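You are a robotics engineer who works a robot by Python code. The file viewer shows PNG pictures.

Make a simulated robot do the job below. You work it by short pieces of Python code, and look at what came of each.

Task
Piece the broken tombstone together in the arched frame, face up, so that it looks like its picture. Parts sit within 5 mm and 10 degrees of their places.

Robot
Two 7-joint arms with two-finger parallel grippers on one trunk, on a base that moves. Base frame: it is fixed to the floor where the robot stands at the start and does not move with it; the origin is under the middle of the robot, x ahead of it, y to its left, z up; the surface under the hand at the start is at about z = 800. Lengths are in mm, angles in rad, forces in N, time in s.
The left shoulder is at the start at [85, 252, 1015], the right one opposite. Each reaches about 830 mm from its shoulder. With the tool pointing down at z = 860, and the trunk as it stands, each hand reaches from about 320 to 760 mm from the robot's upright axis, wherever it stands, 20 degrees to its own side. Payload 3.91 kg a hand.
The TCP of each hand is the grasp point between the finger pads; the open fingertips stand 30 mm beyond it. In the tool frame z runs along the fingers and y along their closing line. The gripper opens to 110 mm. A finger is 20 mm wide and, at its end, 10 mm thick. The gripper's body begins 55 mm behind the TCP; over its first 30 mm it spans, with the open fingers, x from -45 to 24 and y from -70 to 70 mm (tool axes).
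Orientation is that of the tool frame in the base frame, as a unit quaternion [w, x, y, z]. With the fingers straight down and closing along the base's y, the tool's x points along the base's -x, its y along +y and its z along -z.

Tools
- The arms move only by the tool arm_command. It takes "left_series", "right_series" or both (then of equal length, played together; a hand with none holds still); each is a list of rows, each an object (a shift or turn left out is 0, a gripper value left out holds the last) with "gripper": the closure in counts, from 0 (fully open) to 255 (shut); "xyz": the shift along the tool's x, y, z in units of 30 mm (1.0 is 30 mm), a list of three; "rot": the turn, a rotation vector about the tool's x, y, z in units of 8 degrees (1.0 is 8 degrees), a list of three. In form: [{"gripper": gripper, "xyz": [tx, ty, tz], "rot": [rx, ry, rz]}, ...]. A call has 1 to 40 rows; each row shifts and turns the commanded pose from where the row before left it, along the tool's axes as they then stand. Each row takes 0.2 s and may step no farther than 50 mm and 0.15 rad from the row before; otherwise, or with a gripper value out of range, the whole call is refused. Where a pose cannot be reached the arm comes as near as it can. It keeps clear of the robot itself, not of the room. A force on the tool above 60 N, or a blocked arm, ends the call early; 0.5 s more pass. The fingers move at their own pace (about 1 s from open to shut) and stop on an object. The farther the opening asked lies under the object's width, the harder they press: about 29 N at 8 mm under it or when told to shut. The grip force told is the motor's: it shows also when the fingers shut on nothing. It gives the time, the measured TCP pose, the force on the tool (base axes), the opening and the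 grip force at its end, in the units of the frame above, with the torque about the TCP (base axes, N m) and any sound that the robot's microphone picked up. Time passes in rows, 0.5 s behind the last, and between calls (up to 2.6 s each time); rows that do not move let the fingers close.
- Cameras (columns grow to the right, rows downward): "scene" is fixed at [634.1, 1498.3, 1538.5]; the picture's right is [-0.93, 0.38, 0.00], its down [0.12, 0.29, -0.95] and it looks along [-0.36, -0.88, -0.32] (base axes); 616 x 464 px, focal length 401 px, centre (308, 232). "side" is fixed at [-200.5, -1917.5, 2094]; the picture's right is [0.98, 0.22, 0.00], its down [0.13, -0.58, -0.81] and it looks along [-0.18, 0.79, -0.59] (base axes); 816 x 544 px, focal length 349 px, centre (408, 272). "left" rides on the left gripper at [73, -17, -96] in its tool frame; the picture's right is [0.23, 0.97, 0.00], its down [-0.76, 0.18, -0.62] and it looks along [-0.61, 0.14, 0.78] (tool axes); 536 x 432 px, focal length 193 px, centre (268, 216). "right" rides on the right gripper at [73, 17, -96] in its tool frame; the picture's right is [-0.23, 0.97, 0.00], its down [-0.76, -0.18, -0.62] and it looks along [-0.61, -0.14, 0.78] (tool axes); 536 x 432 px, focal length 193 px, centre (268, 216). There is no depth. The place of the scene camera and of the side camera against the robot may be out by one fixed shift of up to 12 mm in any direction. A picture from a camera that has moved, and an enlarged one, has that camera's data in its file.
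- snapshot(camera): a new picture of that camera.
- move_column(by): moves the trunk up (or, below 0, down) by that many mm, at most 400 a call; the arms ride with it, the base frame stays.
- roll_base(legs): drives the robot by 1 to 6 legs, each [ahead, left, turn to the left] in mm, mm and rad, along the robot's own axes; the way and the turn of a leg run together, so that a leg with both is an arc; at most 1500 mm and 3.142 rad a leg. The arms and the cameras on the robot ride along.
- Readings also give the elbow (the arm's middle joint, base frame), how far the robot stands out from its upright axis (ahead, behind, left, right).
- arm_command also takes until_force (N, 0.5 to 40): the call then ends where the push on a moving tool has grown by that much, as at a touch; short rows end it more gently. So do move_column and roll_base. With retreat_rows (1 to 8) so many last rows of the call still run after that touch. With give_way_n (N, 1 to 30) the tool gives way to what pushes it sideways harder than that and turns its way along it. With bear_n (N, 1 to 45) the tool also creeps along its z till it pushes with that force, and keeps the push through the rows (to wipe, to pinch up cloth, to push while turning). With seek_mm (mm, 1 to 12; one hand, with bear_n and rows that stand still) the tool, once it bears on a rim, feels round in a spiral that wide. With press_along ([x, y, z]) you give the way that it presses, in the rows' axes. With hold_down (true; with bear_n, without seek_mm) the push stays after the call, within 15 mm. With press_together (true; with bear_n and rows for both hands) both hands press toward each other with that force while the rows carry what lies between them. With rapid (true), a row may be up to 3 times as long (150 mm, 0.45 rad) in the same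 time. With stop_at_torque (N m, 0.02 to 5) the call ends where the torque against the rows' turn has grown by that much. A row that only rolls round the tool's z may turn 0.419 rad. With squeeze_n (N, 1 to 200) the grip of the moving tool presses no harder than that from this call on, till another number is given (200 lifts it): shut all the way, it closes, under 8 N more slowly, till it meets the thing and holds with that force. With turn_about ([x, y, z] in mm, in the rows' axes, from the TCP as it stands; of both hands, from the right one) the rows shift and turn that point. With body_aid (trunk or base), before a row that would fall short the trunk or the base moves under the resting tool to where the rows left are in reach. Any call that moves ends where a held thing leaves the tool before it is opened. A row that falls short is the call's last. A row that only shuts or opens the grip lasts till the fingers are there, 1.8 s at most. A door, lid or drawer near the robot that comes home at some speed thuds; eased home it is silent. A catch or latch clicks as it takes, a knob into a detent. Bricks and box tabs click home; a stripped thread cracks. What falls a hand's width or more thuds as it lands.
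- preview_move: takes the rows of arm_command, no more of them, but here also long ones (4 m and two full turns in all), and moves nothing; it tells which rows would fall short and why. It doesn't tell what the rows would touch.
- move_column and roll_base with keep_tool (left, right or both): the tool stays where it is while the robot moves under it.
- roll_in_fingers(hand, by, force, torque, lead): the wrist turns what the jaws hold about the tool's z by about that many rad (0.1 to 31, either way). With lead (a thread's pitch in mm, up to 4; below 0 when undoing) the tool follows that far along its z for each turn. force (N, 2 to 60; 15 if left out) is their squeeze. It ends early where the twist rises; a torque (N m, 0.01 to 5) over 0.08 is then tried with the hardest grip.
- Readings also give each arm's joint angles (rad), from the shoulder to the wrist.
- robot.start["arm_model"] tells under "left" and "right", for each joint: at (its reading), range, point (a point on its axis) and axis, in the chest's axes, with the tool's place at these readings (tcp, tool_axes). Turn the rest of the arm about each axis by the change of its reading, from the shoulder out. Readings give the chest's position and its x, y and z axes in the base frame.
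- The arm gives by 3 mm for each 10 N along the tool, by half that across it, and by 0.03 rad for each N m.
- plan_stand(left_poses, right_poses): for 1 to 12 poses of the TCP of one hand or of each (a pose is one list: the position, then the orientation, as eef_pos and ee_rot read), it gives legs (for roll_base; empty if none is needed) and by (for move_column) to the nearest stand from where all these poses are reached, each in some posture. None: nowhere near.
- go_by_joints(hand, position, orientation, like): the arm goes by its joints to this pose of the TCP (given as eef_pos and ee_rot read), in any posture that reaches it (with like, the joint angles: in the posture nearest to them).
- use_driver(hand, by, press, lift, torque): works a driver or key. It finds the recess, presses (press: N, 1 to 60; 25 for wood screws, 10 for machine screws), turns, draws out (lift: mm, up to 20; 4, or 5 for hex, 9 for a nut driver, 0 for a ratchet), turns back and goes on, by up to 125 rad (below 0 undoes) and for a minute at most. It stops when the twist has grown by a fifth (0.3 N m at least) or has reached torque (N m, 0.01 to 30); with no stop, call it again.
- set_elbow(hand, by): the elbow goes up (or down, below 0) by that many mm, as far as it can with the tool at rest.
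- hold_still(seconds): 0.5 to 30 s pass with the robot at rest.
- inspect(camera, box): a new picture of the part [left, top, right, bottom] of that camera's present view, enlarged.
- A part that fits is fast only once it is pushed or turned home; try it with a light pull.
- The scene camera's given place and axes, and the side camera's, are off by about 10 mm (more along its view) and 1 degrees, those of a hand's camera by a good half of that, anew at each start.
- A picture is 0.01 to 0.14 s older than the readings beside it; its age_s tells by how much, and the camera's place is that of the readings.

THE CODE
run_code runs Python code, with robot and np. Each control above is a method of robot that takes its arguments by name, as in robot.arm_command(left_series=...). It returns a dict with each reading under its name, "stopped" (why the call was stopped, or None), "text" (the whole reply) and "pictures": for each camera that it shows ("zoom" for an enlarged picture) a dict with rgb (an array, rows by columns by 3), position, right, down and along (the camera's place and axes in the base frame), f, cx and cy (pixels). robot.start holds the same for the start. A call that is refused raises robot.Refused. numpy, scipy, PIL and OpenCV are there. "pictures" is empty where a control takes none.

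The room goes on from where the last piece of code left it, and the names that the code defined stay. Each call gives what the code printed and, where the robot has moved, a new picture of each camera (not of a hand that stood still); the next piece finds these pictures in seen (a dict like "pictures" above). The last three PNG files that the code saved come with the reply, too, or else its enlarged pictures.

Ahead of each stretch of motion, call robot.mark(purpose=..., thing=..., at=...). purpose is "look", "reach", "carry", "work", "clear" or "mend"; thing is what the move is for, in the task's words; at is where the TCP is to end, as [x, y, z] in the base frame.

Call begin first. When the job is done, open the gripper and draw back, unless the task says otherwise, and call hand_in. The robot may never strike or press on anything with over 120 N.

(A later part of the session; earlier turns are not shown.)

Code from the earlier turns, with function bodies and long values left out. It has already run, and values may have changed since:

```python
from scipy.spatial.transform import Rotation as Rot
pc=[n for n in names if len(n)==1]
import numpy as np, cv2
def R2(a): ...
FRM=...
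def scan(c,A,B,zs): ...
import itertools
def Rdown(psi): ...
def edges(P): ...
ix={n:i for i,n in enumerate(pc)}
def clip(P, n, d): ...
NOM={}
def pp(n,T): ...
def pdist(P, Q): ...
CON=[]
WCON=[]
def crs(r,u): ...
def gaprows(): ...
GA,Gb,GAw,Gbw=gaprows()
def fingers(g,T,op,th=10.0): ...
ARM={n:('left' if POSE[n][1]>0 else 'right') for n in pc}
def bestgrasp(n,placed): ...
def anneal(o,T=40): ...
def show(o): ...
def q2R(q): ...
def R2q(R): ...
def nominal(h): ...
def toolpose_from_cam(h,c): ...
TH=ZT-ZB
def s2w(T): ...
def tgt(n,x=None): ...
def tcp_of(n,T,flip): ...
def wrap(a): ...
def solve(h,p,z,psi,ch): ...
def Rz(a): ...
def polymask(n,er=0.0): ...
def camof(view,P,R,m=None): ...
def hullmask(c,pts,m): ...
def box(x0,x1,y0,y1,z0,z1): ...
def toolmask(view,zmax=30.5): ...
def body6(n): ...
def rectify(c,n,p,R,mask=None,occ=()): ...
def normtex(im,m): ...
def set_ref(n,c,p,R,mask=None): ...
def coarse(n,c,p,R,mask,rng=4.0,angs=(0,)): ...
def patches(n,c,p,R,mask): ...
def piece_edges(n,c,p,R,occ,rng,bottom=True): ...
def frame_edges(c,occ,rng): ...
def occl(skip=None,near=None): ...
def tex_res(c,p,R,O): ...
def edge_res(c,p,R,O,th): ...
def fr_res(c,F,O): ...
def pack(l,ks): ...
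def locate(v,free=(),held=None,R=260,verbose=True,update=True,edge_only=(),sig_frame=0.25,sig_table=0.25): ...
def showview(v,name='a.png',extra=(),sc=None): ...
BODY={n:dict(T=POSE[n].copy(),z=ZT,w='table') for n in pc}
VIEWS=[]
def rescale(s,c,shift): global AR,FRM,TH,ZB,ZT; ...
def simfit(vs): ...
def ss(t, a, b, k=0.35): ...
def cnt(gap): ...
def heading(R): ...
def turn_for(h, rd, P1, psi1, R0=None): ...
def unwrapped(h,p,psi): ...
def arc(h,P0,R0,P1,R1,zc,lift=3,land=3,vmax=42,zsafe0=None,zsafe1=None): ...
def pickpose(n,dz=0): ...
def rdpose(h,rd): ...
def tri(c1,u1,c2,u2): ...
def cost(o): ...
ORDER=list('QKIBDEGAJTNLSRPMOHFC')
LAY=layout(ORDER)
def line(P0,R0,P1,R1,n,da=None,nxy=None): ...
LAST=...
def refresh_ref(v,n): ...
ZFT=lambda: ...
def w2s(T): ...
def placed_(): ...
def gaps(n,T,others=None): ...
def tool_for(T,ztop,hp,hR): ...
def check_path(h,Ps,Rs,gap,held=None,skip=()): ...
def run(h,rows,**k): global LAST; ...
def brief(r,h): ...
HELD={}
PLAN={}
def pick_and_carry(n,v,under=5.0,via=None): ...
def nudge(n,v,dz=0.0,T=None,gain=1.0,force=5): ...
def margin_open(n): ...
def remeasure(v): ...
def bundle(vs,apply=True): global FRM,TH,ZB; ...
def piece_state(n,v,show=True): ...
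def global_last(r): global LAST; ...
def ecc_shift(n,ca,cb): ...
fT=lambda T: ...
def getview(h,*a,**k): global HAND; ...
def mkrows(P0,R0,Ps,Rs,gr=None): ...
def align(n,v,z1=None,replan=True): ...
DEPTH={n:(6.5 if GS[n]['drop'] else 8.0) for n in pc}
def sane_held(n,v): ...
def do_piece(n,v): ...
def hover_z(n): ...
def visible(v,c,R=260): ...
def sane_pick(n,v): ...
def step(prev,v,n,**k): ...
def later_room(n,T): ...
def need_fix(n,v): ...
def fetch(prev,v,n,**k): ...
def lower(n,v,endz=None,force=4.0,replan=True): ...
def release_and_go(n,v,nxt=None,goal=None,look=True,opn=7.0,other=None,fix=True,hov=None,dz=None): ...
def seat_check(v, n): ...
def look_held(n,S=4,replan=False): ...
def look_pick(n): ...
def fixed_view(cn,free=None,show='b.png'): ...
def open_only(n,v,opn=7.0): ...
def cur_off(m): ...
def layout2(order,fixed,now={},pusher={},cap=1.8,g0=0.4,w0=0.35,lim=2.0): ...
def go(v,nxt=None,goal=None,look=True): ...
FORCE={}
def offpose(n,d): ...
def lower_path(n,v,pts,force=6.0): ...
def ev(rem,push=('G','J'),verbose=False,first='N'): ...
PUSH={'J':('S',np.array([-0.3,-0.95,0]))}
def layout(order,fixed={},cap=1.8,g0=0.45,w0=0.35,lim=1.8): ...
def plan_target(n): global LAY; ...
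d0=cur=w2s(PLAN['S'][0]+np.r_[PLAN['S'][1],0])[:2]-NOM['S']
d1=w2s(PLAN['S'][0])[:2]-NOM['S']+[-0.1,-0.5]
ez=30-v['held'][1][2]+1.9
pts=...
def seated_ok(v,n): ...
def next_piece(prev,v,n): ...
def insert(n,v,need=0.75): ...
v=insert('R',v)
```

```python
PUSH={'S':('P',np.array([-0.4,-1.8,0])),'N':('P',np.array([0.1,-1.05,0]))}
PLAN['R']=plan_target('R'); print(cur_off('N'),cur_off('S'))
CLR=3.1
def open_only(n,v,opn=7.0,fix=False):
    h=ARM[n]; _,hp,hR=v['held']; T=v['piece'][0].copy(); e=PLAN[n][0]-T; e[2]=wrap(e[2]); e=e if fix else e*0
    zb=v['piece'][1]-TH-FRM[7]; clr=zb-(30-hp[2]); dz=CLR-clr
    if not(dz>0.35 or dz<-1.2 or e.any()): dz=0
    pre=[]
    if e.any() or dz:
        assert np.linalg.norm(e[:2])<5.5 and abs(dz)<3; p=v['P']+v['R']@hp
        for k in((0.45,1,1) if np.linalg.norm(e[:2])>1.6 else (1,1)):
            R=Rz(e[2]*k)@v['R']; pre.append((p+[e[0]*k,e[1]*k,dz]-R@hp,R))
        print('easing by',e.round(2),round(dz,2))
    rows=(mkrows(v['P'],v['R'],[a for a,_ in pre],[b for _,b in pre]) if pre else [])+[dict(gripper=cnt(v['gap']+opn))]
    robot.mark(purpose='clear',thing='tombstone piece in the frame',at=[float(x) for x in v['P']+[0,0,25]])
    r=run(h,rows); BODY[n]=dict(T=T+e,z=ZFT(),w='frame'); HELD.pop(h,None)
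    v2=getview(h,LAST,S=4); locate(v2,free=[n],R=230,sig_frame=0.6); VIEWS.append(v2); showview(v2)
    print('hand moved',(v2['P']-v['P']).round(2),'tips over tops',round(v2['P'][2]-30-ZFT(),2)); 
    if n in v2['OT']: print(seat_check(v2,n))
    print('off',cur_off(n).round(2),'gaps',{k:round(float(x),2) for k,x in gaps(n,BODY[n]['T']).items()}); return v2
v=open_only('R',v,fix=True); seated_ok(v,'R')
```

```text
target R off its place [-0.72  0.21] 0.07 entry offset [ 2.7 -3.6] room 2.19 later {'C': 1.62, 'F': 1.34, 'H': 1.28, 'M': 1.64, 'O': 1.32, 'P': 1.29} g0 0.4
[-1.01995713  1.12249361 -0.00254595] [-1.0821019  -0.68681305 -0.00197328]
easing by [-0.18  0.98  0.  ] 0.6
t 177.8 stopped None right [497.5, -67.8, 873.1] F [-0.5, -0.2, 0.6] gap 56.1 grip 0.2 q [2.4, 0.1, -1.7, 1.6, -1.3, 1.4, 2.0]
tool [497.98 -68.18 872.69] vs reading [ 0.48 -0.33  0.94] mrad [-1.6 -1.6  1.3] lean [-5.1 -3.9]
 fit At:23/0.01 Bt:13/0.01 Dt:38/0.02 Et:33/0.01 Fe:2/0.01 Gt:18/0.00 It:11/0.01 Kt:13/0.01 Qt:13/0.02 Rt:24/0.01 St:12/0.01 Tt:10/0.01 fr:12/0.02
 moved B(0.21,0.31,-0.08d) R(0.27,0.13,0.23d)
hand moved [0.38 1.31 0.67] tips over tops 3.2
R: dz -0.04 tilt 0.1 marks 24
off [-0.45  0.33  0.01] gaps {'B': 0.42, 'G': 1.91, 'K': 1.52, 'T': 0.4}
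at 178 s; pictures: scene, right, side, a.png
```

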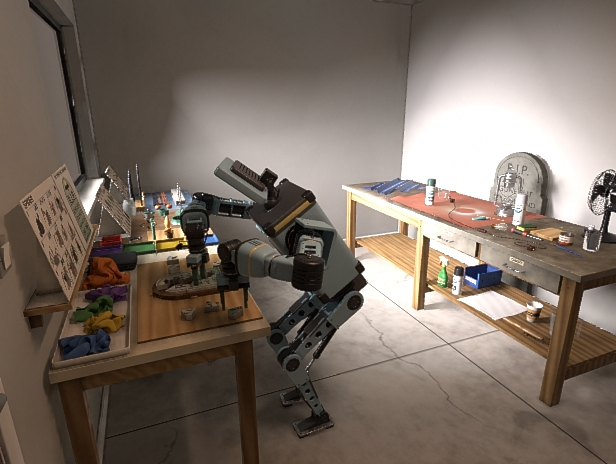

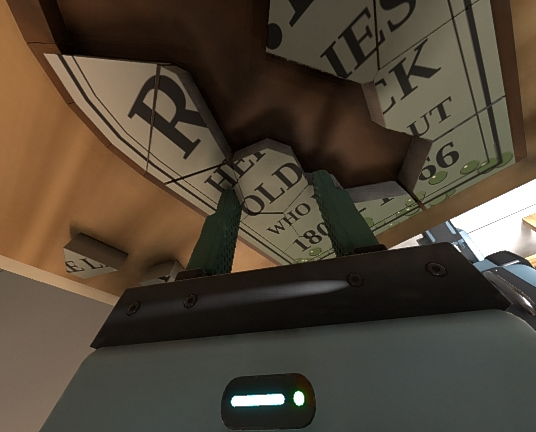

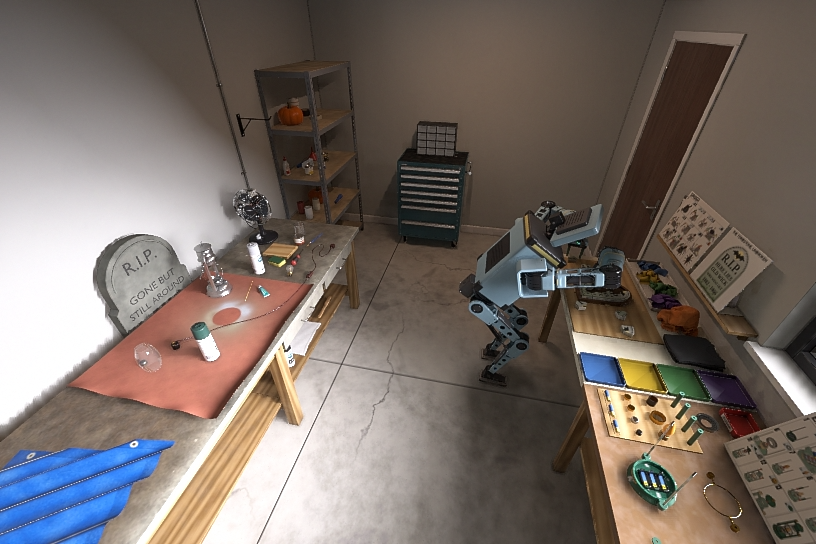

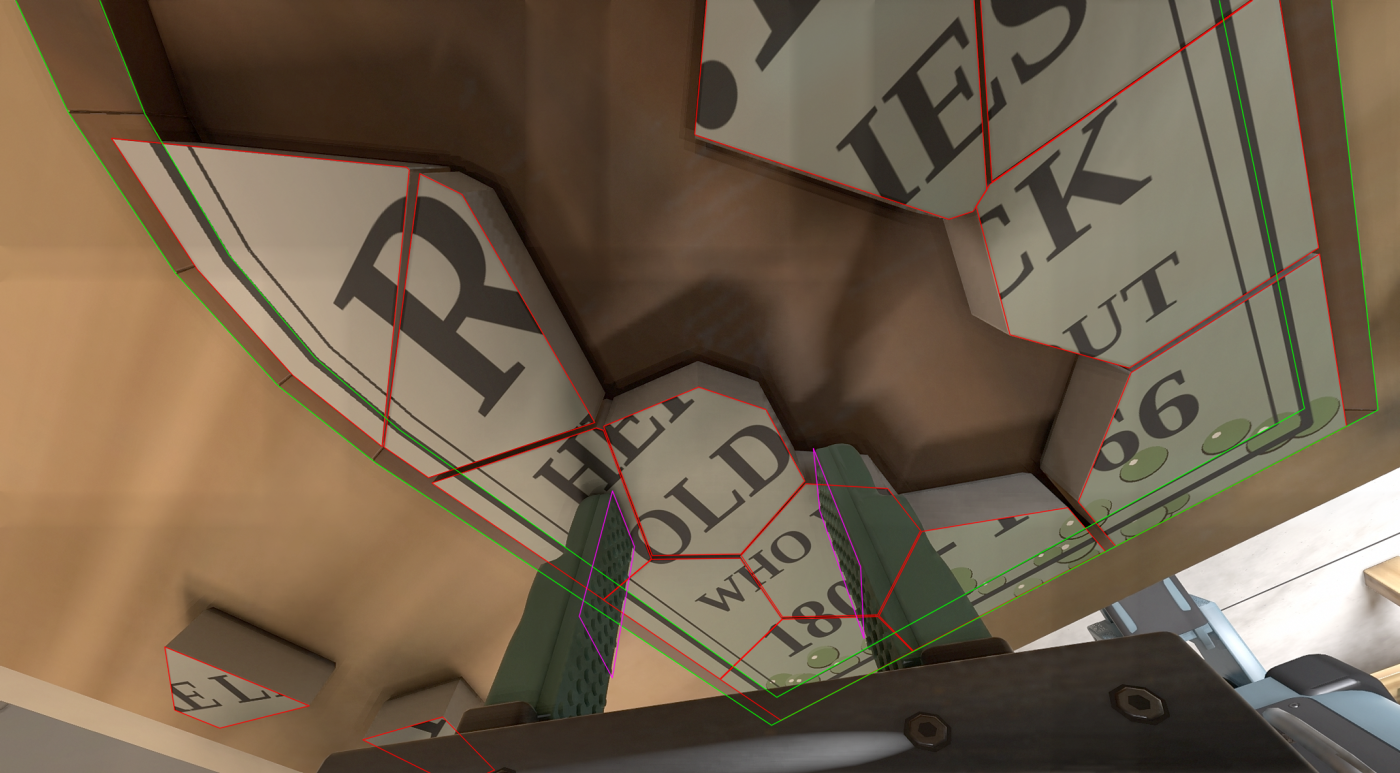

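```python
def push_point(n,heading_deg,psi,gap=3.0):
    """TCP xy at which the leading corner of the shut fingers meets the side of n, in line with its middle"""
    P=pp(n,BODY[n]['T']); t,no,L=edges(P); u=R2(FRM[2])@np.array([np.cos(np.radians(heading_deg)),np.sin(np.radians(heading_deg))]); i=np.argmin(no@u); u=-no[i]
    c=BODY[n]['T'][:2]; q=c+no[i]*((P[i]-c)@no[i]); C=np.array([(a*10,b*(10+gap/2)) for a in(1,-1) for b in(1,-1)])@R2(psi).T
    return q-C[np.argmax(C@u)],u,((q-P[i])@t[i],L[i])
psi=heading(v['R']); Rp=Rdown(psi); zp=ZFT()+30-10.5
cS,uS,iS=push_point('S',-58,psi); cN,uN,iN=push_point('N',-83,psi); print(cS,uS,iS,cN,uN,iN)
P0,R0=v['P'],v['R']; A=np.r_[cS-3.0*uS,zp]; t=np.arange(1,9)
Ps=np.c_[P0[:2]+ss(t,0.3,4.5)[:,None]*(A[:2]-P0[:2]),P0[2]+6*ss(t,0,1.5,0.5)+(zp-P0[2]-6)*ss(t,4,8,0.5)]; Rs=[R0@Rot.from_rotvec(k*Rot.from_matrix(R0.T@Rp).as_rotvec()).as_matrix() for k in ss(t,0,4)]
print(Ps.round(1),check_path('right',list(Ps[3:]),Rs[3:],3.0))
robot.mark(purpose='mend',thing='tombstone pieces that a fingertip had dragged inward',at=[float(x) for x in np.r_[cS,zp]])
r=run('right',mkrows(P0,R0,list(Ps),Rs,[cnt(3)]*8))
v=getview('right',LAST,S=4); locate(v,R=230); VIEWS.append(v); showview(v); print('error',(v['P']-A).round(2))
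```

```text
[ 537.14771939 -116.02891336] [ 0.5422293  -0.84023055] (np.float64(23.67556642887134), np.float64(54.40935959097401)) [ 592.82426917 -124.96806988] [ 0.12651484 -0.99196471] (np.float64(13.112169569147989), np.float64(27.05536415843811))
[[ 499.6  -70.1  877.5]
 [ 511.2  -84.2  878.7]
 [ 525.  -100.8  878.7]
 [ 534.9 -112.8  878.7]
 [ 535.5 -113.5  876.9]
 [ 535.5 -113.5  868.8]
 [ 535.5 -113.5  860.8]
 [ 535.5 -113.5  859. ]] (2.6, 'finger', 'frame', 3)
t 179.6 stopped None right [534.4, -112.9, 858.7] F [-0.2, 0.4, -1.0] gap 2.3 grip 0.1 q [2.4, 0.2, -1.7, 1.6, -1.4, 1.5, 1.8]
tool [ 535.3  -113.74  858.35] vs reading [ 1.29 -2.02 -0.21] mrad [-1.6 -2.3  1.6] lean [-4.3 -3.6]
 fit At:21/0.00 Bt:18/0.01 Dt:19/0.01 Et:33/0.01 Gt:18/0.01 Jt:21/0.00 Lt:21/0.01 Nt:13/0.00 St:21/0.02 fr:12/0.05
 moved 
error [-0.22 -0.24 -0.64]
at 180 s; pictures: scene, right, side, a.png
```

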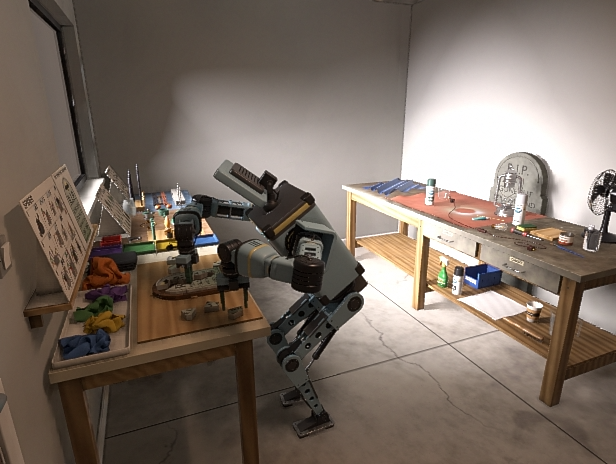

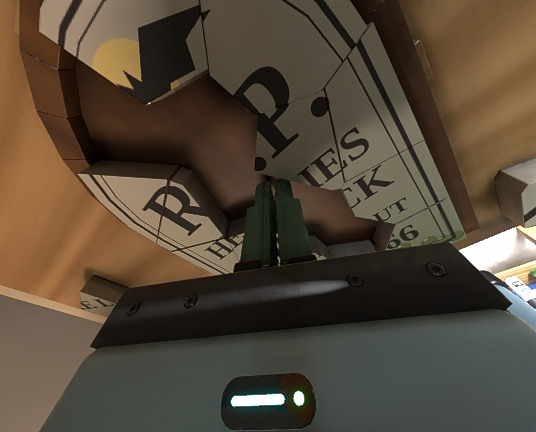

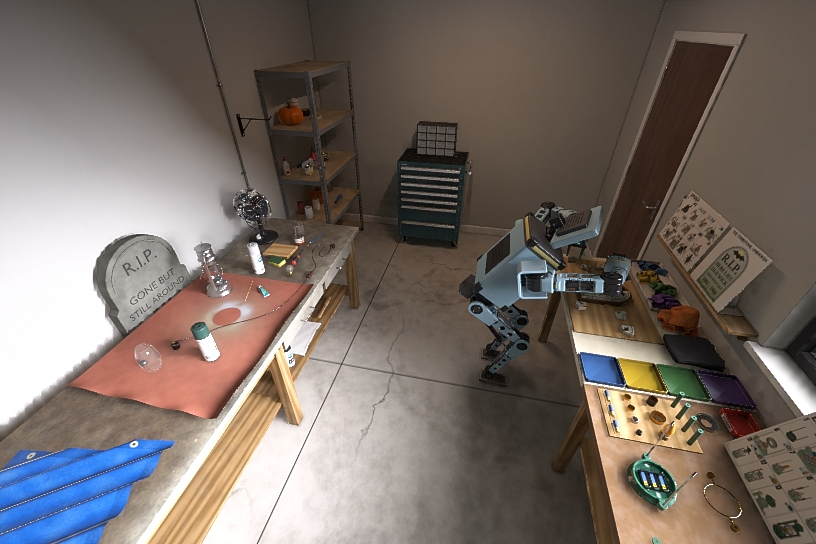

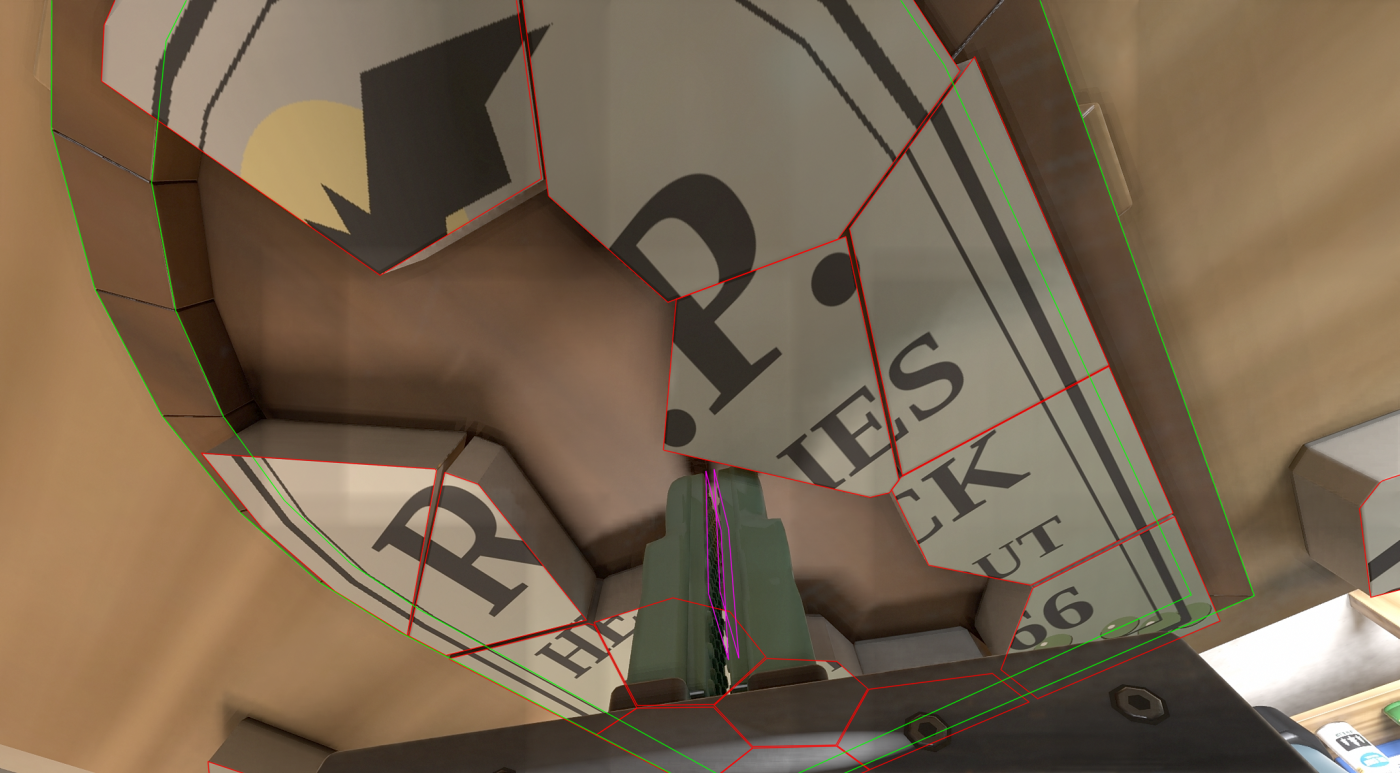

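```python
def block_room(P,psi,gap=3.0):
    B=np.array([(10,10+gap/2),(-10,10+gap/2),(-10,-10-gap/2),(10,-10-gap/2)])@R2(psi).T+P[:2]
    return min((round(float(pdist(B,pp(m,BODY[m]['T']))),1),m) for m in placed_())
P0=v['P']; Rp=v['R']; z=P0[2]; uS3=np.r_[uS,0]
push=[P0+uS3*d for d in(1.6,3.0,4.0,5.0,5.8,6.6,7.4)]
stop=np.r_[cS+uS*2.2,z]; AN=np.r_[cN-uN*3.5,z]
way=[np.array([539,-111,z]),np.array([548,-103,z]),np.array([560,-100,z]),np.array([574,-104,z]),np.array([586,-113,z]),np.array([591.5,-119,z]),AN]
print([block_room(p,psi) for a,b in zip(way,way[1:]) for p in(a,(a+b)/2)],block_room(AN,psi))
rows=mkrows(P0,Rp,push,[Rp]*len(push))+mkrows(stop,Rp,way,[Rp]*len(way))
assert min(block_room(p,psi)[0] for a,b in zip(way,way[1:]) for p in(a,(a+b)/2))>2.4
robot.mark(purpose='mend',thing='tombstone pieces that a fingertip had dragged inward',at=[float(x) for x in stop])
r=run('right',rows,until_force=3.0,retreat_rows=len(way))
v=getview('right',LAST,S=4); locate(v,R=230,free=['S','N'],sig_frame=0.6); VIEWS.append(v); showview(v); print('error',(v['P']-AN).round(2))
for n in 'SNJL': print(n,cur_off(n)[:2].round(2),np.degrees(cur_off(n)[2]).round(2),{k:round(float(x),2) for k,x in gaps(n,BODY[n]['T']).items()})
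```

```text
[(3.2, 'S'), (4.1, 'S'), (5.0, 'S'), (3.0, 'S'), (4.1, 'S'), (5.9, 'S'), (7.6, 'S'), (7.1, 'S'), (8.8, 'S'), (9.0, 'S'), (6.2, 'N'), (4.9, 'N')] (3.6, 'N')
t 184.5 stopped None right [592.4, -123.2, 860.4] F [-0.6, 0.8, 0.4] gap 2.3 grip 0.0 q [2.4, 0.2, -1.7, 1.3, -1.4, 1.5, 1.6]
tool [ 593.27 -124.01  859.46] vs reading [ 0.84 -1.12  0.96] mrad [-0.7  0.2  1.3] lean [-4.5 -3.3]
 fit At:22/0.00 Et:16/0.01 Gt:3/0.01 Jt:21/0.00 Lt:29/0.01 Nt:26/0.01 St:18/0.02 fr:20/0.08
 moved L(-0.14,0.21,0.04d) N(1.34,-0.69,0.16d) S(1.02,-1.41,0.15d)
error [ 0.89 -2.52  1.11]
S [-0.01 -2.08] 0.03 {'E': 0.38, 'J': -0.01, 'N': 0.05}
N [0.46 0.35] 0.04 {'J': 1.92, 'L': 0.45, 'S': 0.05, 'w0': 1.75, 'w1': 1.58, 'w2': 1.44, 'w3': 1.29, 'w4': 1.14}
J [-0.5  -1.21] -0.01 {'E': 0.28, 'N': 1.92, 'S': -0.01, 'w0': 0.12, 'w1': 0.18}
L [ 0.83 -0.3 ] 0.14 {'N': 0.45, 'w3': 1.31, 'w4': 0.36, 'w5': 0.35, 'w6': 0.41, 'w7': 0.53, 'w8': 4.98}
at 184 s; pictures: scene, right, side, a.png
```

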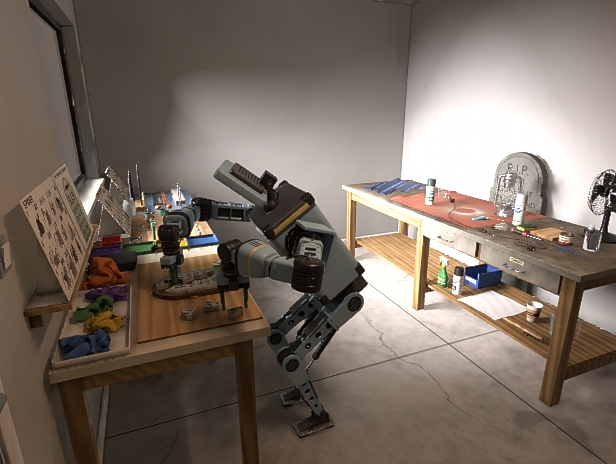

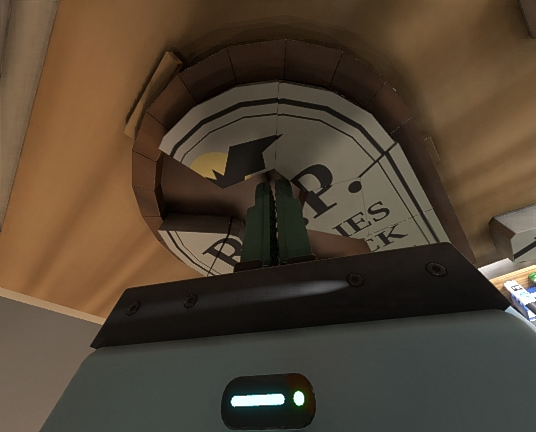

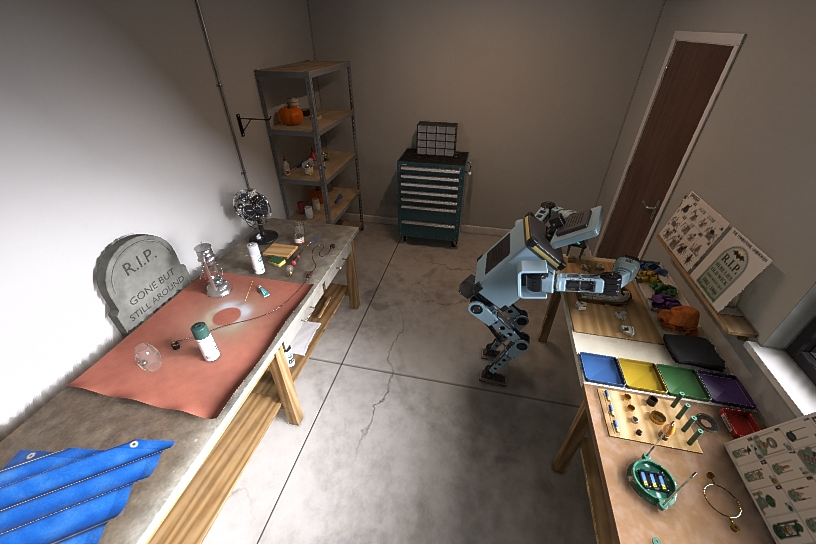

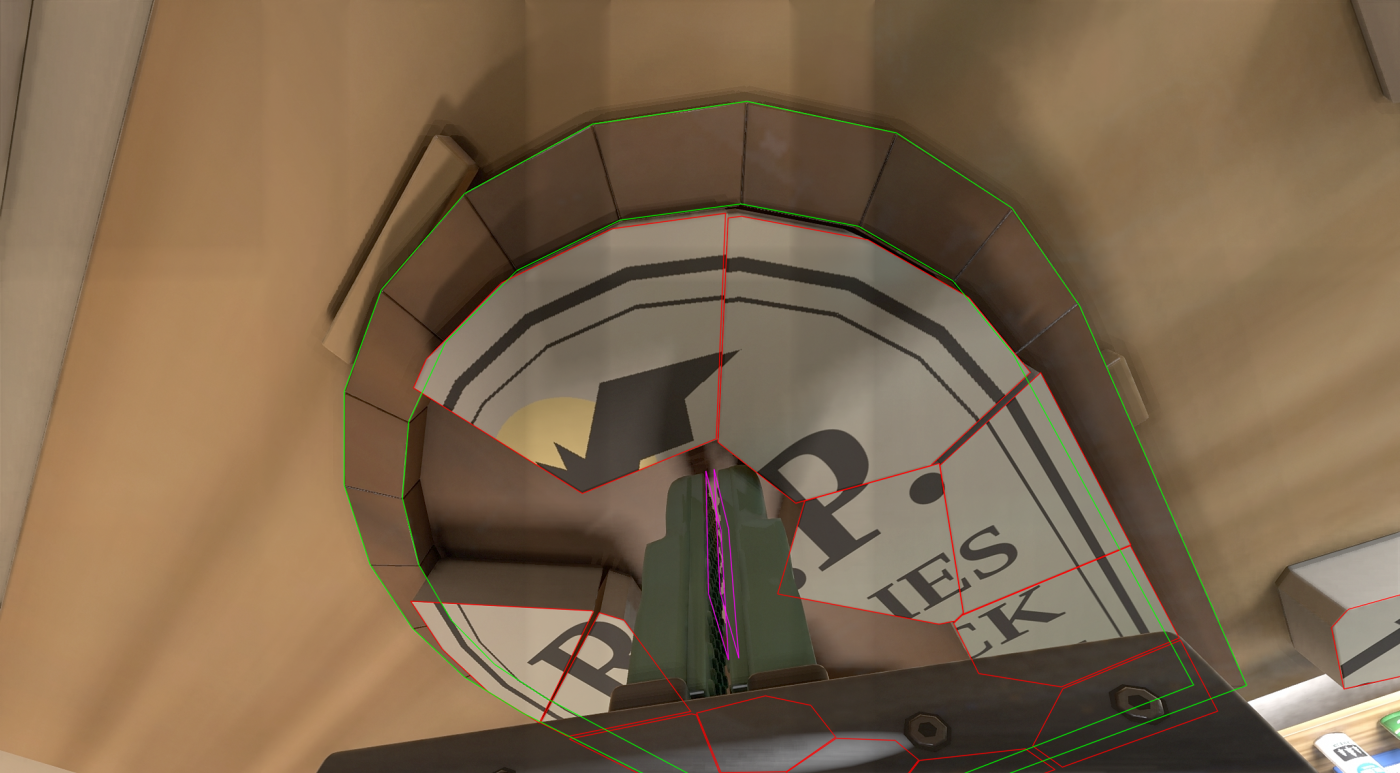

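```python
cN,uN,iN=push_point('N',-83,psi,2.3); P0=v['P']; Rp=v['R']; d0=(cN-P0[:2])@uN; print(d0,(cN-P0[:2])-d0*uN,block_room(P0,psi,2.3))
u3=np.r_[uN,0]; ds=np.linspace(0,d0+4.6,8)[1:]; push=[P0+u3*d for d in ds]; backw=[push[-1]-u3*3.0+[-1,0,0],push[-1]-u3*5+[-2,0,6],push[-1]-u3*5+[-2,0,18]]
robot.mark(purpose='mend',thing='tombstone pieces that a fingertip had dragged inward',at=[float(x) for x in push[-1]])
r=run('right',mkrows(P0,Rp,push+backw,[Rp]*10),until_force=3.0,retreat_rows=3)
v=getview('right',LAST,S=4); locate(v,R=230,free=['N'],sig_frame=0.6); VIEWS.append(v); showview(v)
for n in 'SNJLA': print(n,cur_off(n)[:2].round(2),np.degrees(cur_off(n)[2]).round(2),{k:round(float(x),2) for k,x in gaps(n,BODY[n]['T']).items()})
PUSH.clear(); plan_target('P')
```

```text
2.109686626206417 [0.49615687 0.06494117] (2.1, 'N')
t 187.4 stopped None right [591.8, -127.4, 876.4] F [0.4, -0.5, 0.0] gap 2.3 grip 0.0 q [2.4, 0.2, -1.7, 1.3, -1.3, 1.5, 1.6]
  | a touch in row 8; it went on from row 9
tool [ 592.38 -127.95  876.23] vs reading [ 1.55  0.02 -0.09] mrad [-3.2 -0.3  0.2] lean [-4.1 -3.5]
 fit At:22/0.00 Et:29/0.01 Gt:9/0.00 Jt:21/0.00 Lt:30/0.00 Nt:25/0.00 St:17/0.02 fr:20/0.04
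 moved N(-0.15,-0.99,0.57d)
S [ 0.03 -1.94] 0.17 {'E': 0.31, 'J': -0.05, 'N': 0.22}
N [ 0.29 -0.64] 0.62 {'J': 1.39, 'L': 1.16, 'S': 0.22, 'w0': 0.5, 'w1': 0.32, 'w2': 0.46, 'w3': 0.66, 'w4': 0.9}
J [-0.38 -1.12] 0.03 {'E': 0.31, 'N': 1.39, 'S': -0.05, 'w0': 0.2, 'w1': 0.28}
L [ 0.86 -0.19] 0.18 {'N': 1.16, 'w3': 1.36, 'w4': 0.38, 'w5': 0.35, 'w6': 0.4, 'w7': 0.5, 'w8': 4.93}
A [-0.9   0.83] 0.95 {'G': 0.48, 'w9': 1.85, 'w10': 0.73, 'w11': 0.7, 'w12': 0.75, 'w13': 1.09}
target P off its place [0.65 0.59] 0.27 entry offset [-0.9 -0.4] room 1.22 later {'C': 1.78, 'F': 1.36, 'H': 1.26, 'M': 1.56, 'O': 1.17} g0 0.4
at 187 s; pictures: scene, right, side, a.png
```

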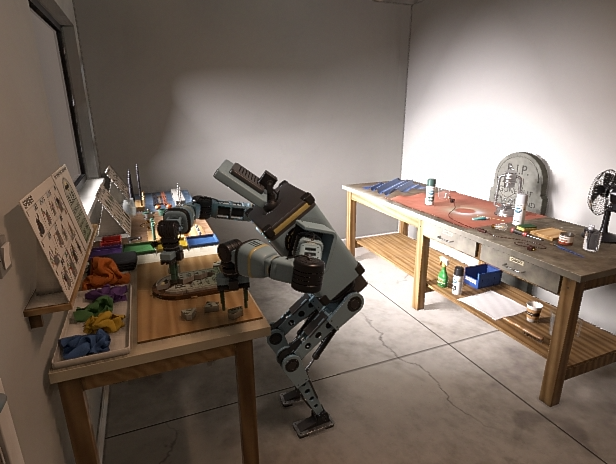

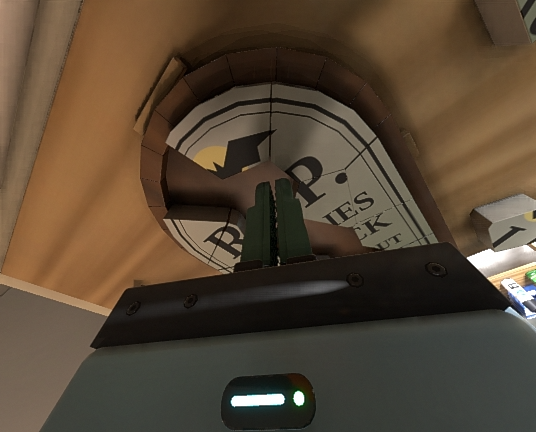

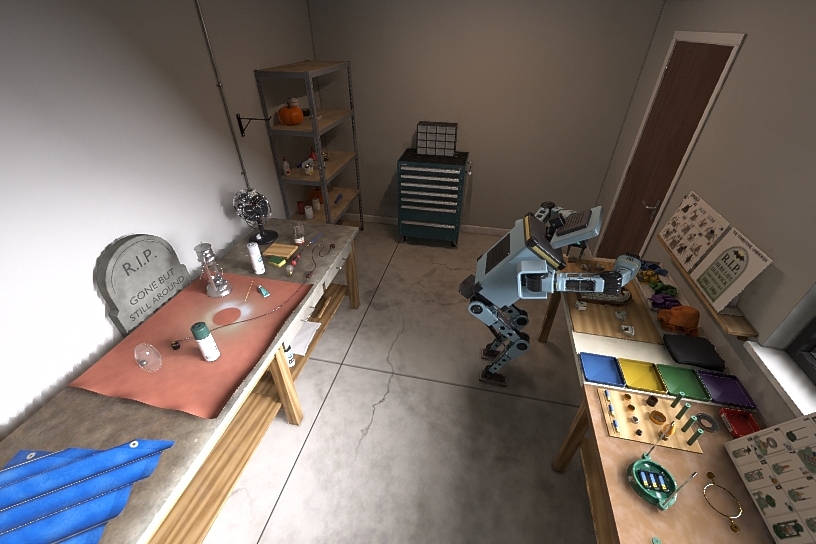

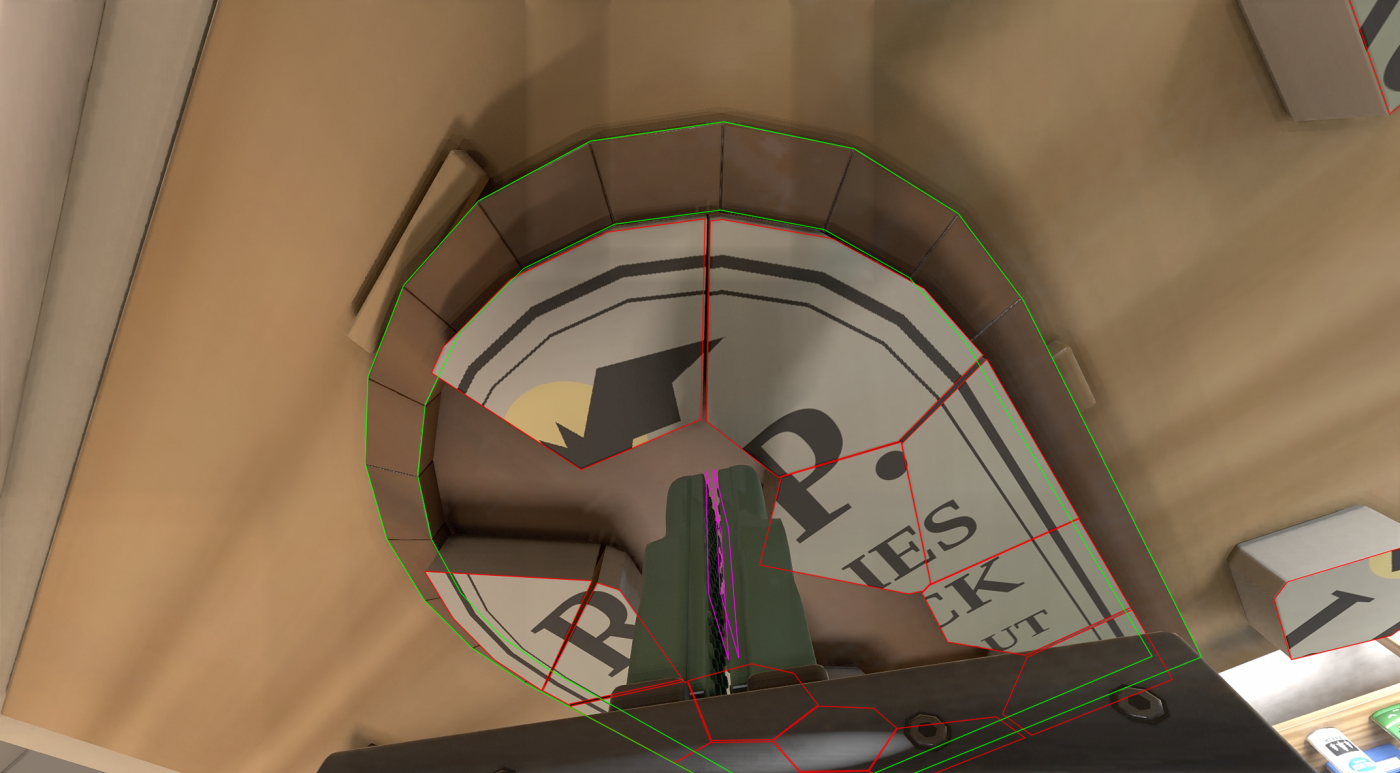

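```python
for n in 'PMOHFC': DEPTH[n]=5.3
def lower(n,v,endz=None,force=4.0,replan=True,part=0.7):
    if replan: PLAN[n]=plan_target(n)
    h=ARM[n]; _,hp,hR=v['held']; T,d=PLAN[n]; z0=v['piece'][1]-TH-FRM[7]; rim=FRM[6]-FRM[7]; wall=any(w[0]==n for w in WCON); top=TH
    if endz is None:
        endz=30-hp[2]+CLR+0.2
        if wall: endz=max(endz,rim+2.0)
    zs=[z0-min(2.0,(z0-top-2)/2),top+2.0,top+0.3,top-1.5] if z0>top+2.5 else [z0-0.4,top-1.0,top-2.8] if z0>top else [z0-1]
    z=zs[-1]
    while z-endz>1e-6:
        z=max(endz,z-min(3.5,max(1.0,(z-endz)*0.6)))
        if z-endz<0.4: z=endz
        zs.append(z)
    zs=np.array(zs); s0=min(top-3,z0); s1=endz+1.0; k=np.clip((s0-zs)/(s0-s1),0,1); k=(0 if wall else part)*k*k*(3-2*k)
    Ps,Rs=zip(*[tool_for(T+np.r_[d*(1-kk),0],ZFT()+z,hp,hR) for z,kk in zip(zs,k)])
    print('heights',zs.round(1),'slide',k.round(2))
    robot.mark(purpose='carry',thing='tombstone piece to its place in the arched frame',at=[float(x) for x in Ps[-1]])
    r=run(h,mkrows(v['P'],v['R'],list(Ps),list(Rs)),until_force=force)
    v2=look_held(n); v2['endz']=endz; v2['stopped']=r['stopped']; print('asked',(Ps[-1]-v['P']).round(2),'error',(v2['P']-Ps[-1]).round(2)); return v2
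def align(n,v,z1=None,replan=True):
    if replan: PLAN[n]=plan_target(n)
    h=ARM[n]; _,hp,hR=v['held']; T,d=PLAN[n]; z0=v['piece'][1]-TH-FRM[7]; z1=min(TH+1.9 if z1 is None else z1,z0)
    Ps,Rs=zip(*[tool_for(T+np.r_[d,0],ZFT()+z,hp,hR) for z in((z0+z1)/2,z1)])
    robot.mark(purpose='carry',thing='tombstone piece to its place in the arched frame',at=[float(x) for x in tool_for(T,ZFT(),hp,hR)[0]])
    run(h,mkrows(v['P'],v['R'],list(Ps),list(Rs)),until_force=4)
    v2=look_held(n); print('asked',(Ps[-1]-v['P']).round(2),'error',(v2['P']-Ps[-1]).round(2)); return v2
v=go(v,'P'); sane_pick('P',v)
v=pick_and_carry('P',v); sane_held('P',v)
v=align('P',v)
```

```text
t 190.6 stopped None right [592.6, -423.5, 875.4] F [0.2, 0.2, -0.2] gap 74.6 grip 0.2 q [2.4, 0.9, -1.8, 1.6, -1.4, 1.6, 1.2]
tool [ 593.78 -423.56  874.54] vs reading [-0.2  -0.52  0.3 ] mrad [ 0.6 -1.3 -0.9] lean [0.8 8.4]
 fit Pt:33/0.02 Pe:8/0.06 fr:7/0.08
 moved P(-0.54,-0.51,0.05d)
edges P {0: (0.2, 0.1), 1: (-0.07, -0.06), 2: (-0.03, -0.02), 4: (-0.03, -0.03), 5: (-0.16, 0.32), 6: (-0.02, -0.05)} swell -0.03 d [ 0.002 -0.002  0.001]
to the grasp [  1.7   1.1 -18.4] 0.15
target P off its place [0.65 0.59] 0.27 entry offset [-0.9 -0.4] room 1.22 later {'C': 1.78, 'F': 1.36, 'H': 1.26, 'M': 1.56, 'O': 1.17} g0 0.4
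off by [  1.7   1.1 -18.4] room down (40.2, 'finger', 'M', 4) room on the way (6.8, 'piece', 'L', 16) rows 17
t 192.4 stopped None right [595.7, -419.7, 856.6] F [-1.0, 0.6, 0.7] gap 61.8 grip 13.8 q [2.4, 0.9, -1.8, 1.6, -1.4, 1.5, 1.2]
t 196.1 stopped None right [640.9, -66.5, 891.2] F [0.0, 0.5, -0.4] gap 61.8 grip 14.3 q [2.3, -0.1, -1.7, 0.8, -1.4, 1.6, 0.8]
held coarse 0.98 [-0.5 -0.3  0. ]
held P n 29 rms 0.019 shift [-0.27 -0.19 -0.23] turn [ 0.22  0.02 -0.07]
tool [641.82 -66.35 890.59] vs reading [1.61 0.95 0.16] mrad [-3.6 -2.   1.4] lean [ 7.1 -2.7]
 fit At:8/0.01 Bt:7/0.01 Gt:17/0.01 Lt:17/0.00 Nt:18/0.00 fr:14/0.07
 moved B(-0.04,0.26,0.04d)
piece: bottom over floor 26.6 lean [-7.  -1.1] off target [1.18 2.13] 0.16 depth in grip 5.53 gaps {'A': 0.92, 'G': 5.37, 'L': 3.35, 'w6': 1.86, 'w7': -1.13, 'w8': -1.62, 'w9': -1.84, 'w10': -1.86, 'w11': 4.02}
target P off its place [0.59 0.69] 0.34 entry offset [-0.9 -0.4] room 1.26 later {'C': 1.78, 'F': 1.39, 'H': 1.26, 'M': 1.56, 'O': 1.24} g0 0.4
t 196.9 stopped None right [639.3, -70.0, 885.3] F [-0.9, -0.2, -0.1] gap 61.8 grip 13.6 q [2.3, -0.1, -1.7, 0.8, -1.4, 1.6, 0.8]
held coarse 0.98 [0. 0. 0.]
held P n 29 rms 0.018 shift [ 0.02  0.   -0.02] turn [ 0.04 -0.    0.02]
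tool [639.89 -69.37 886.76] vs reading [ 1.78  0.8  -0.77] mrad [-2.6 -2.5 -0. ] lean [-5.  -7.6]
 fit At:5/0.01 Bt:6/0.01 Gt:17/0.01 Lt:17/0.00 Nt:18/0.00 fr:15/0.05
 moved B(-0.03,0.32,0.09d)
piece: bottom over floor 22.89 lean [5.3 3.1] off target [-0.97 -1.1 ] -0.01 depth in grip 5.55 gaps {'A': 1.7, 'G': 2.52, 'L': 0.59, 'w6': 3.72, 'w7': 1.56, 'w8': 1.69, 'w9': 1.84, 'w10': 1.95}
asked [-1.91 -2.42 -3.57] error [-0.01 -0.6  -0.27]
at 197 s; pictures: scene, right, side, a.png
```

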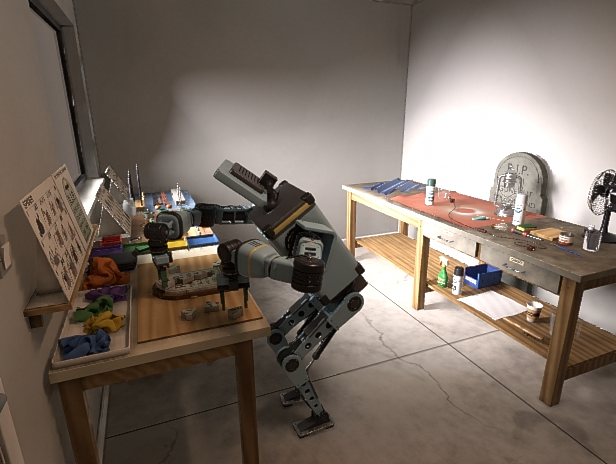

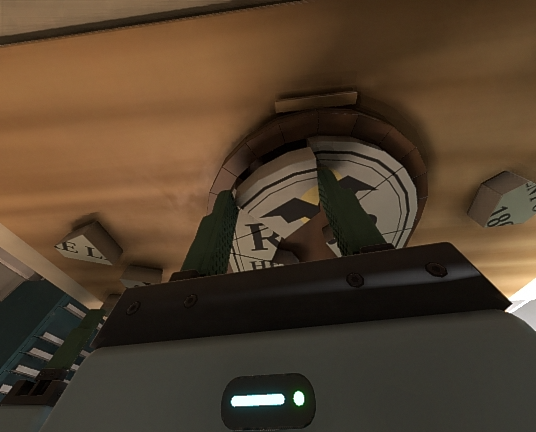

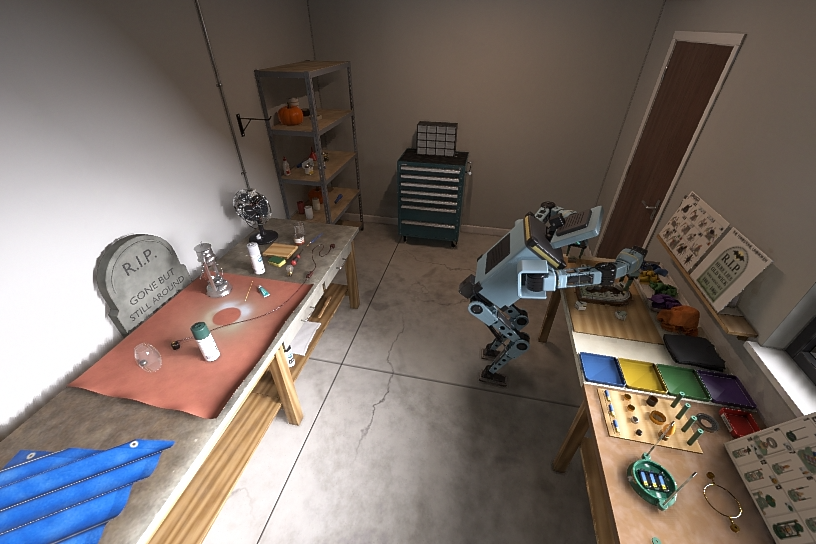

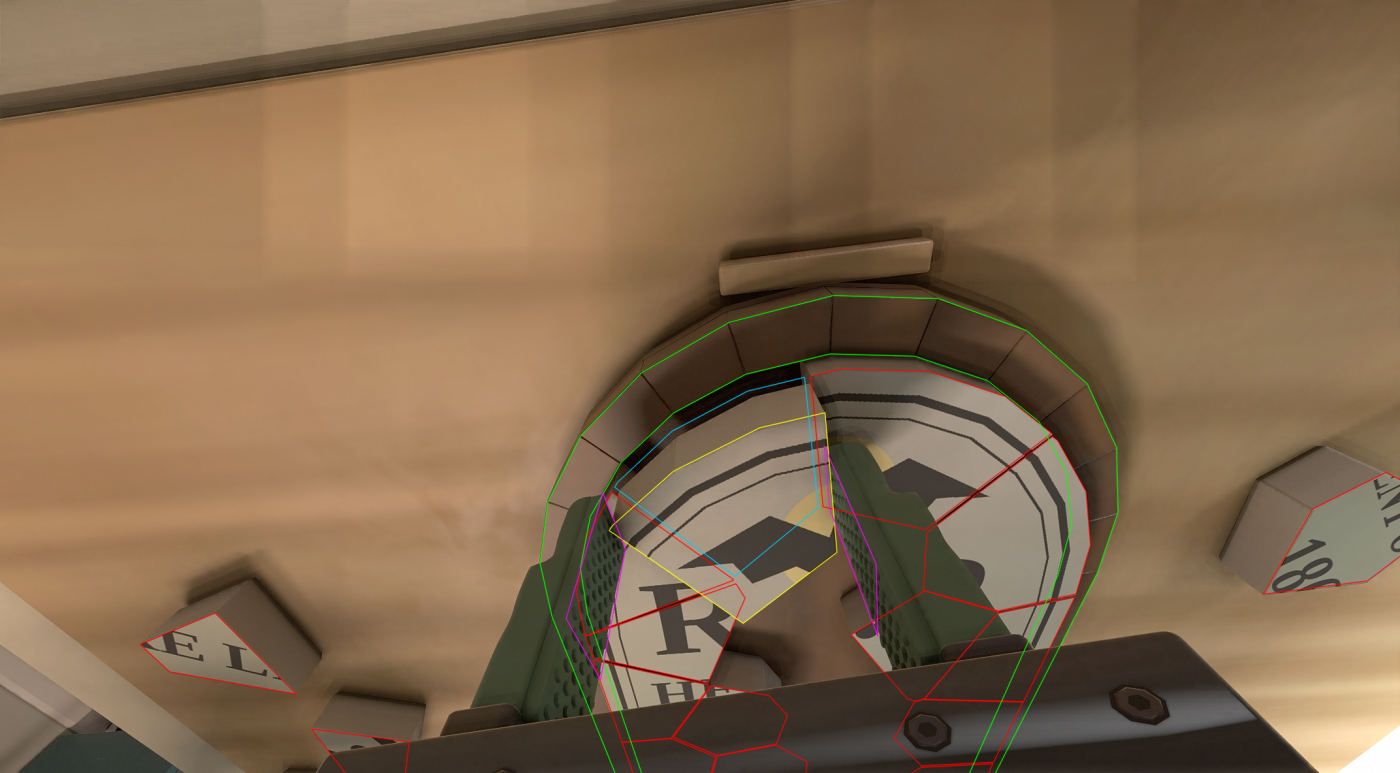

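```python
def tool_keep(v,T,z):
    """pose that brings the held piece to T with its underside z over the floor; a lean under 12 mrad is left as it is"""
    _,hp,hR=v['held']; Rb=v['R']@hR; lean=Rb[:2,2]; k=np.linalg.norm(lean); Rc=np.eye(3)
    if k>0.012: Rc=Rot.from_rotvec(np.r_[lean[1],-lean[0],0]*0.6).as_matrix()
    R=Rz(wrap(T[2]-heading(Rb)))@Rc@v['R']; Rb=R@hR
    return np.r_[T[:2]+0.7*TH*Rb[:2,2],ZFT()+z]-R@hp,R
def lower(n,v,endz=None,force=4.0,replan=True,part=0.7):
    if replan: PLAN[n]=plan_target(n)
    h=ARM[n]; _,hp,hR=v['held']; T,d=PLAN[n]; z0=v['piece'][1]-TH-FRM[7]; rim=FRM[6]-FRM[7]; wall=any(w[0]==n for w in WCON); top=TH
    if endz is None:
        endz=30-hp[2]+CLR+0.2
        if wall: endz=max(endz,rim+2.0)
    zs=[z0-min(2.0,(z0-top-2)/2),top+2.0,top+0.3,top-1.5] if z0>top+2.5 else [z0-0.4,top-0.6,top-2.4] if z0>top else [z0-1]
    z=zs[-1]
    while z-endz>1e-6:
        z=max(endz,z-min(3.5,max(1.0,(z-endz)*0.6)))
        if z-endz<0.4: z=endz
        zs.append(z)
    zs=np.array(zs); s0=min(top-3,z0); s1=endz+1.0; k=np.clip((s0-zs)/(s0-s1),0,1); k=(0 if wall else part)*k*k*(3-2*k)
    Ps,Rs=zip(*[tool_keep(v,T+np.r_[d*(1-kk),0],z) for z,kk in zip(zs,k)])
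    print('heights',zs.round(1),'slide',k.round(2))
    robot.mark(purpose='carry',thing='tombstone piece to its place in the arched frame',at=[float(x) for x in Ps[-1]])
    r=run(h,mkrows(v['P'],v['R'],list(Ps),list(Rs)),until_force=force)
    v2=look_held(n); v2['endz']=endz; v2['stopped']=r['stopped']; print('asked',(Ps[-1]-v['P']).round(2),'error',(v2['P']-Ps[-1]).round(2)); return v2
def align(n,v,z1=None,replan=True,d=None):
    if replan: PLAN[n]=plan_target(n)
    h=ARM[n]; T=PLAN[n][0]; d=PLAN[n][1] if d is None else d; z0=v['piece'][1]-TH-FRM[7]; z1=min(TH+1.9 if z1 is None else z1,z0)
    Ps,Rs=zip(*[tool_keep(v,T+np.r_[d,0],z) for z in((z0+z1)/2,z1)])
    robot.mark(purpose='carry',thing='tombstone piece to its place in the arched frame',at=[float(x) for x in Ps[-1]])
    run(h,mkrows(v['P'],v['R'],list(Ps),list(Rs)),until_force=4)
    v2=look_held(n); print('asked',(Ps[-1]-v['P']).round(2),'error',(v2['P']-Ps[-1]).round(2)); return v2
PLAN['P']=plan_target('P'); PLAN['P']=(PLAN['P'][0],PLAN['P'][1]*0.5)
print({k:round(float(x),2) for k,x in gaps('P',PLAN['P'][0]+np.r_[PLAN['P'][1],0]).items()})
v=lower('P',v,replan=False)
```

```text
target P off its place [0.39 0.99] 0.37 entry offset [-0.7 -0.7] room 1.26 later {'C': 1.78, 'F': 1.4, 'H': 1.26, 'M': 1.56, 'O': 1.27} g0 0.4
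{'A': 1.23, 'G': 2.99, 'L': 1.56, 'w6': 3.4, 'w7': 0.95, 'w8': 0.85, 'w9': 0.84, 'w10': 0.85}
heights [22.5 20.6 18.8 15.3 12.7 11.7 11. ] slide [0. 0. 0. 0. 0. 0. 0.]
t 198.6 stopped None right [639.6, -68.2, 875.7] F [0.3, -0.4, 0.1] gap 61.8 grip 14.0 q [2.3, -0.1, -1.7, 0.8, -1.4, 1.6, 0.8]
held coarse 0.98 [0. 0. 0.]
held P n 30 rms 0.022 shift [ 0.   -0.01 -0.01] turn [-0.1   0.04 -0.08]
tool [639.83 -67.97 875.86] vs reading [ 1.72 -0.06  0.79] mrad [-1.6 -1.1 -0.2] lean [-4.4 -7.7]
 fit At:7/0.00 Gt:17/0.01 Lt:16/0.00 Nt:17/0.00 fr:13/0.04
 moved 
piece: bottom over floor 12.01 lean [3.7 4.8] off target [-0.82  0.01] -0.01 depth in grip 5.56 gaps {'A': 0.63, 'G': 2.6, 'L': 2.01, 'w6': 3.93, 'w7': 1.39, 'w8': 1.17, 'w9': 1.0, 'w10': 0.85}
asked [  0.52   1.1  -11.91] error [-0.57  0.3   1.02]
at 199 s; pictures: scene, right, side, a.png
```

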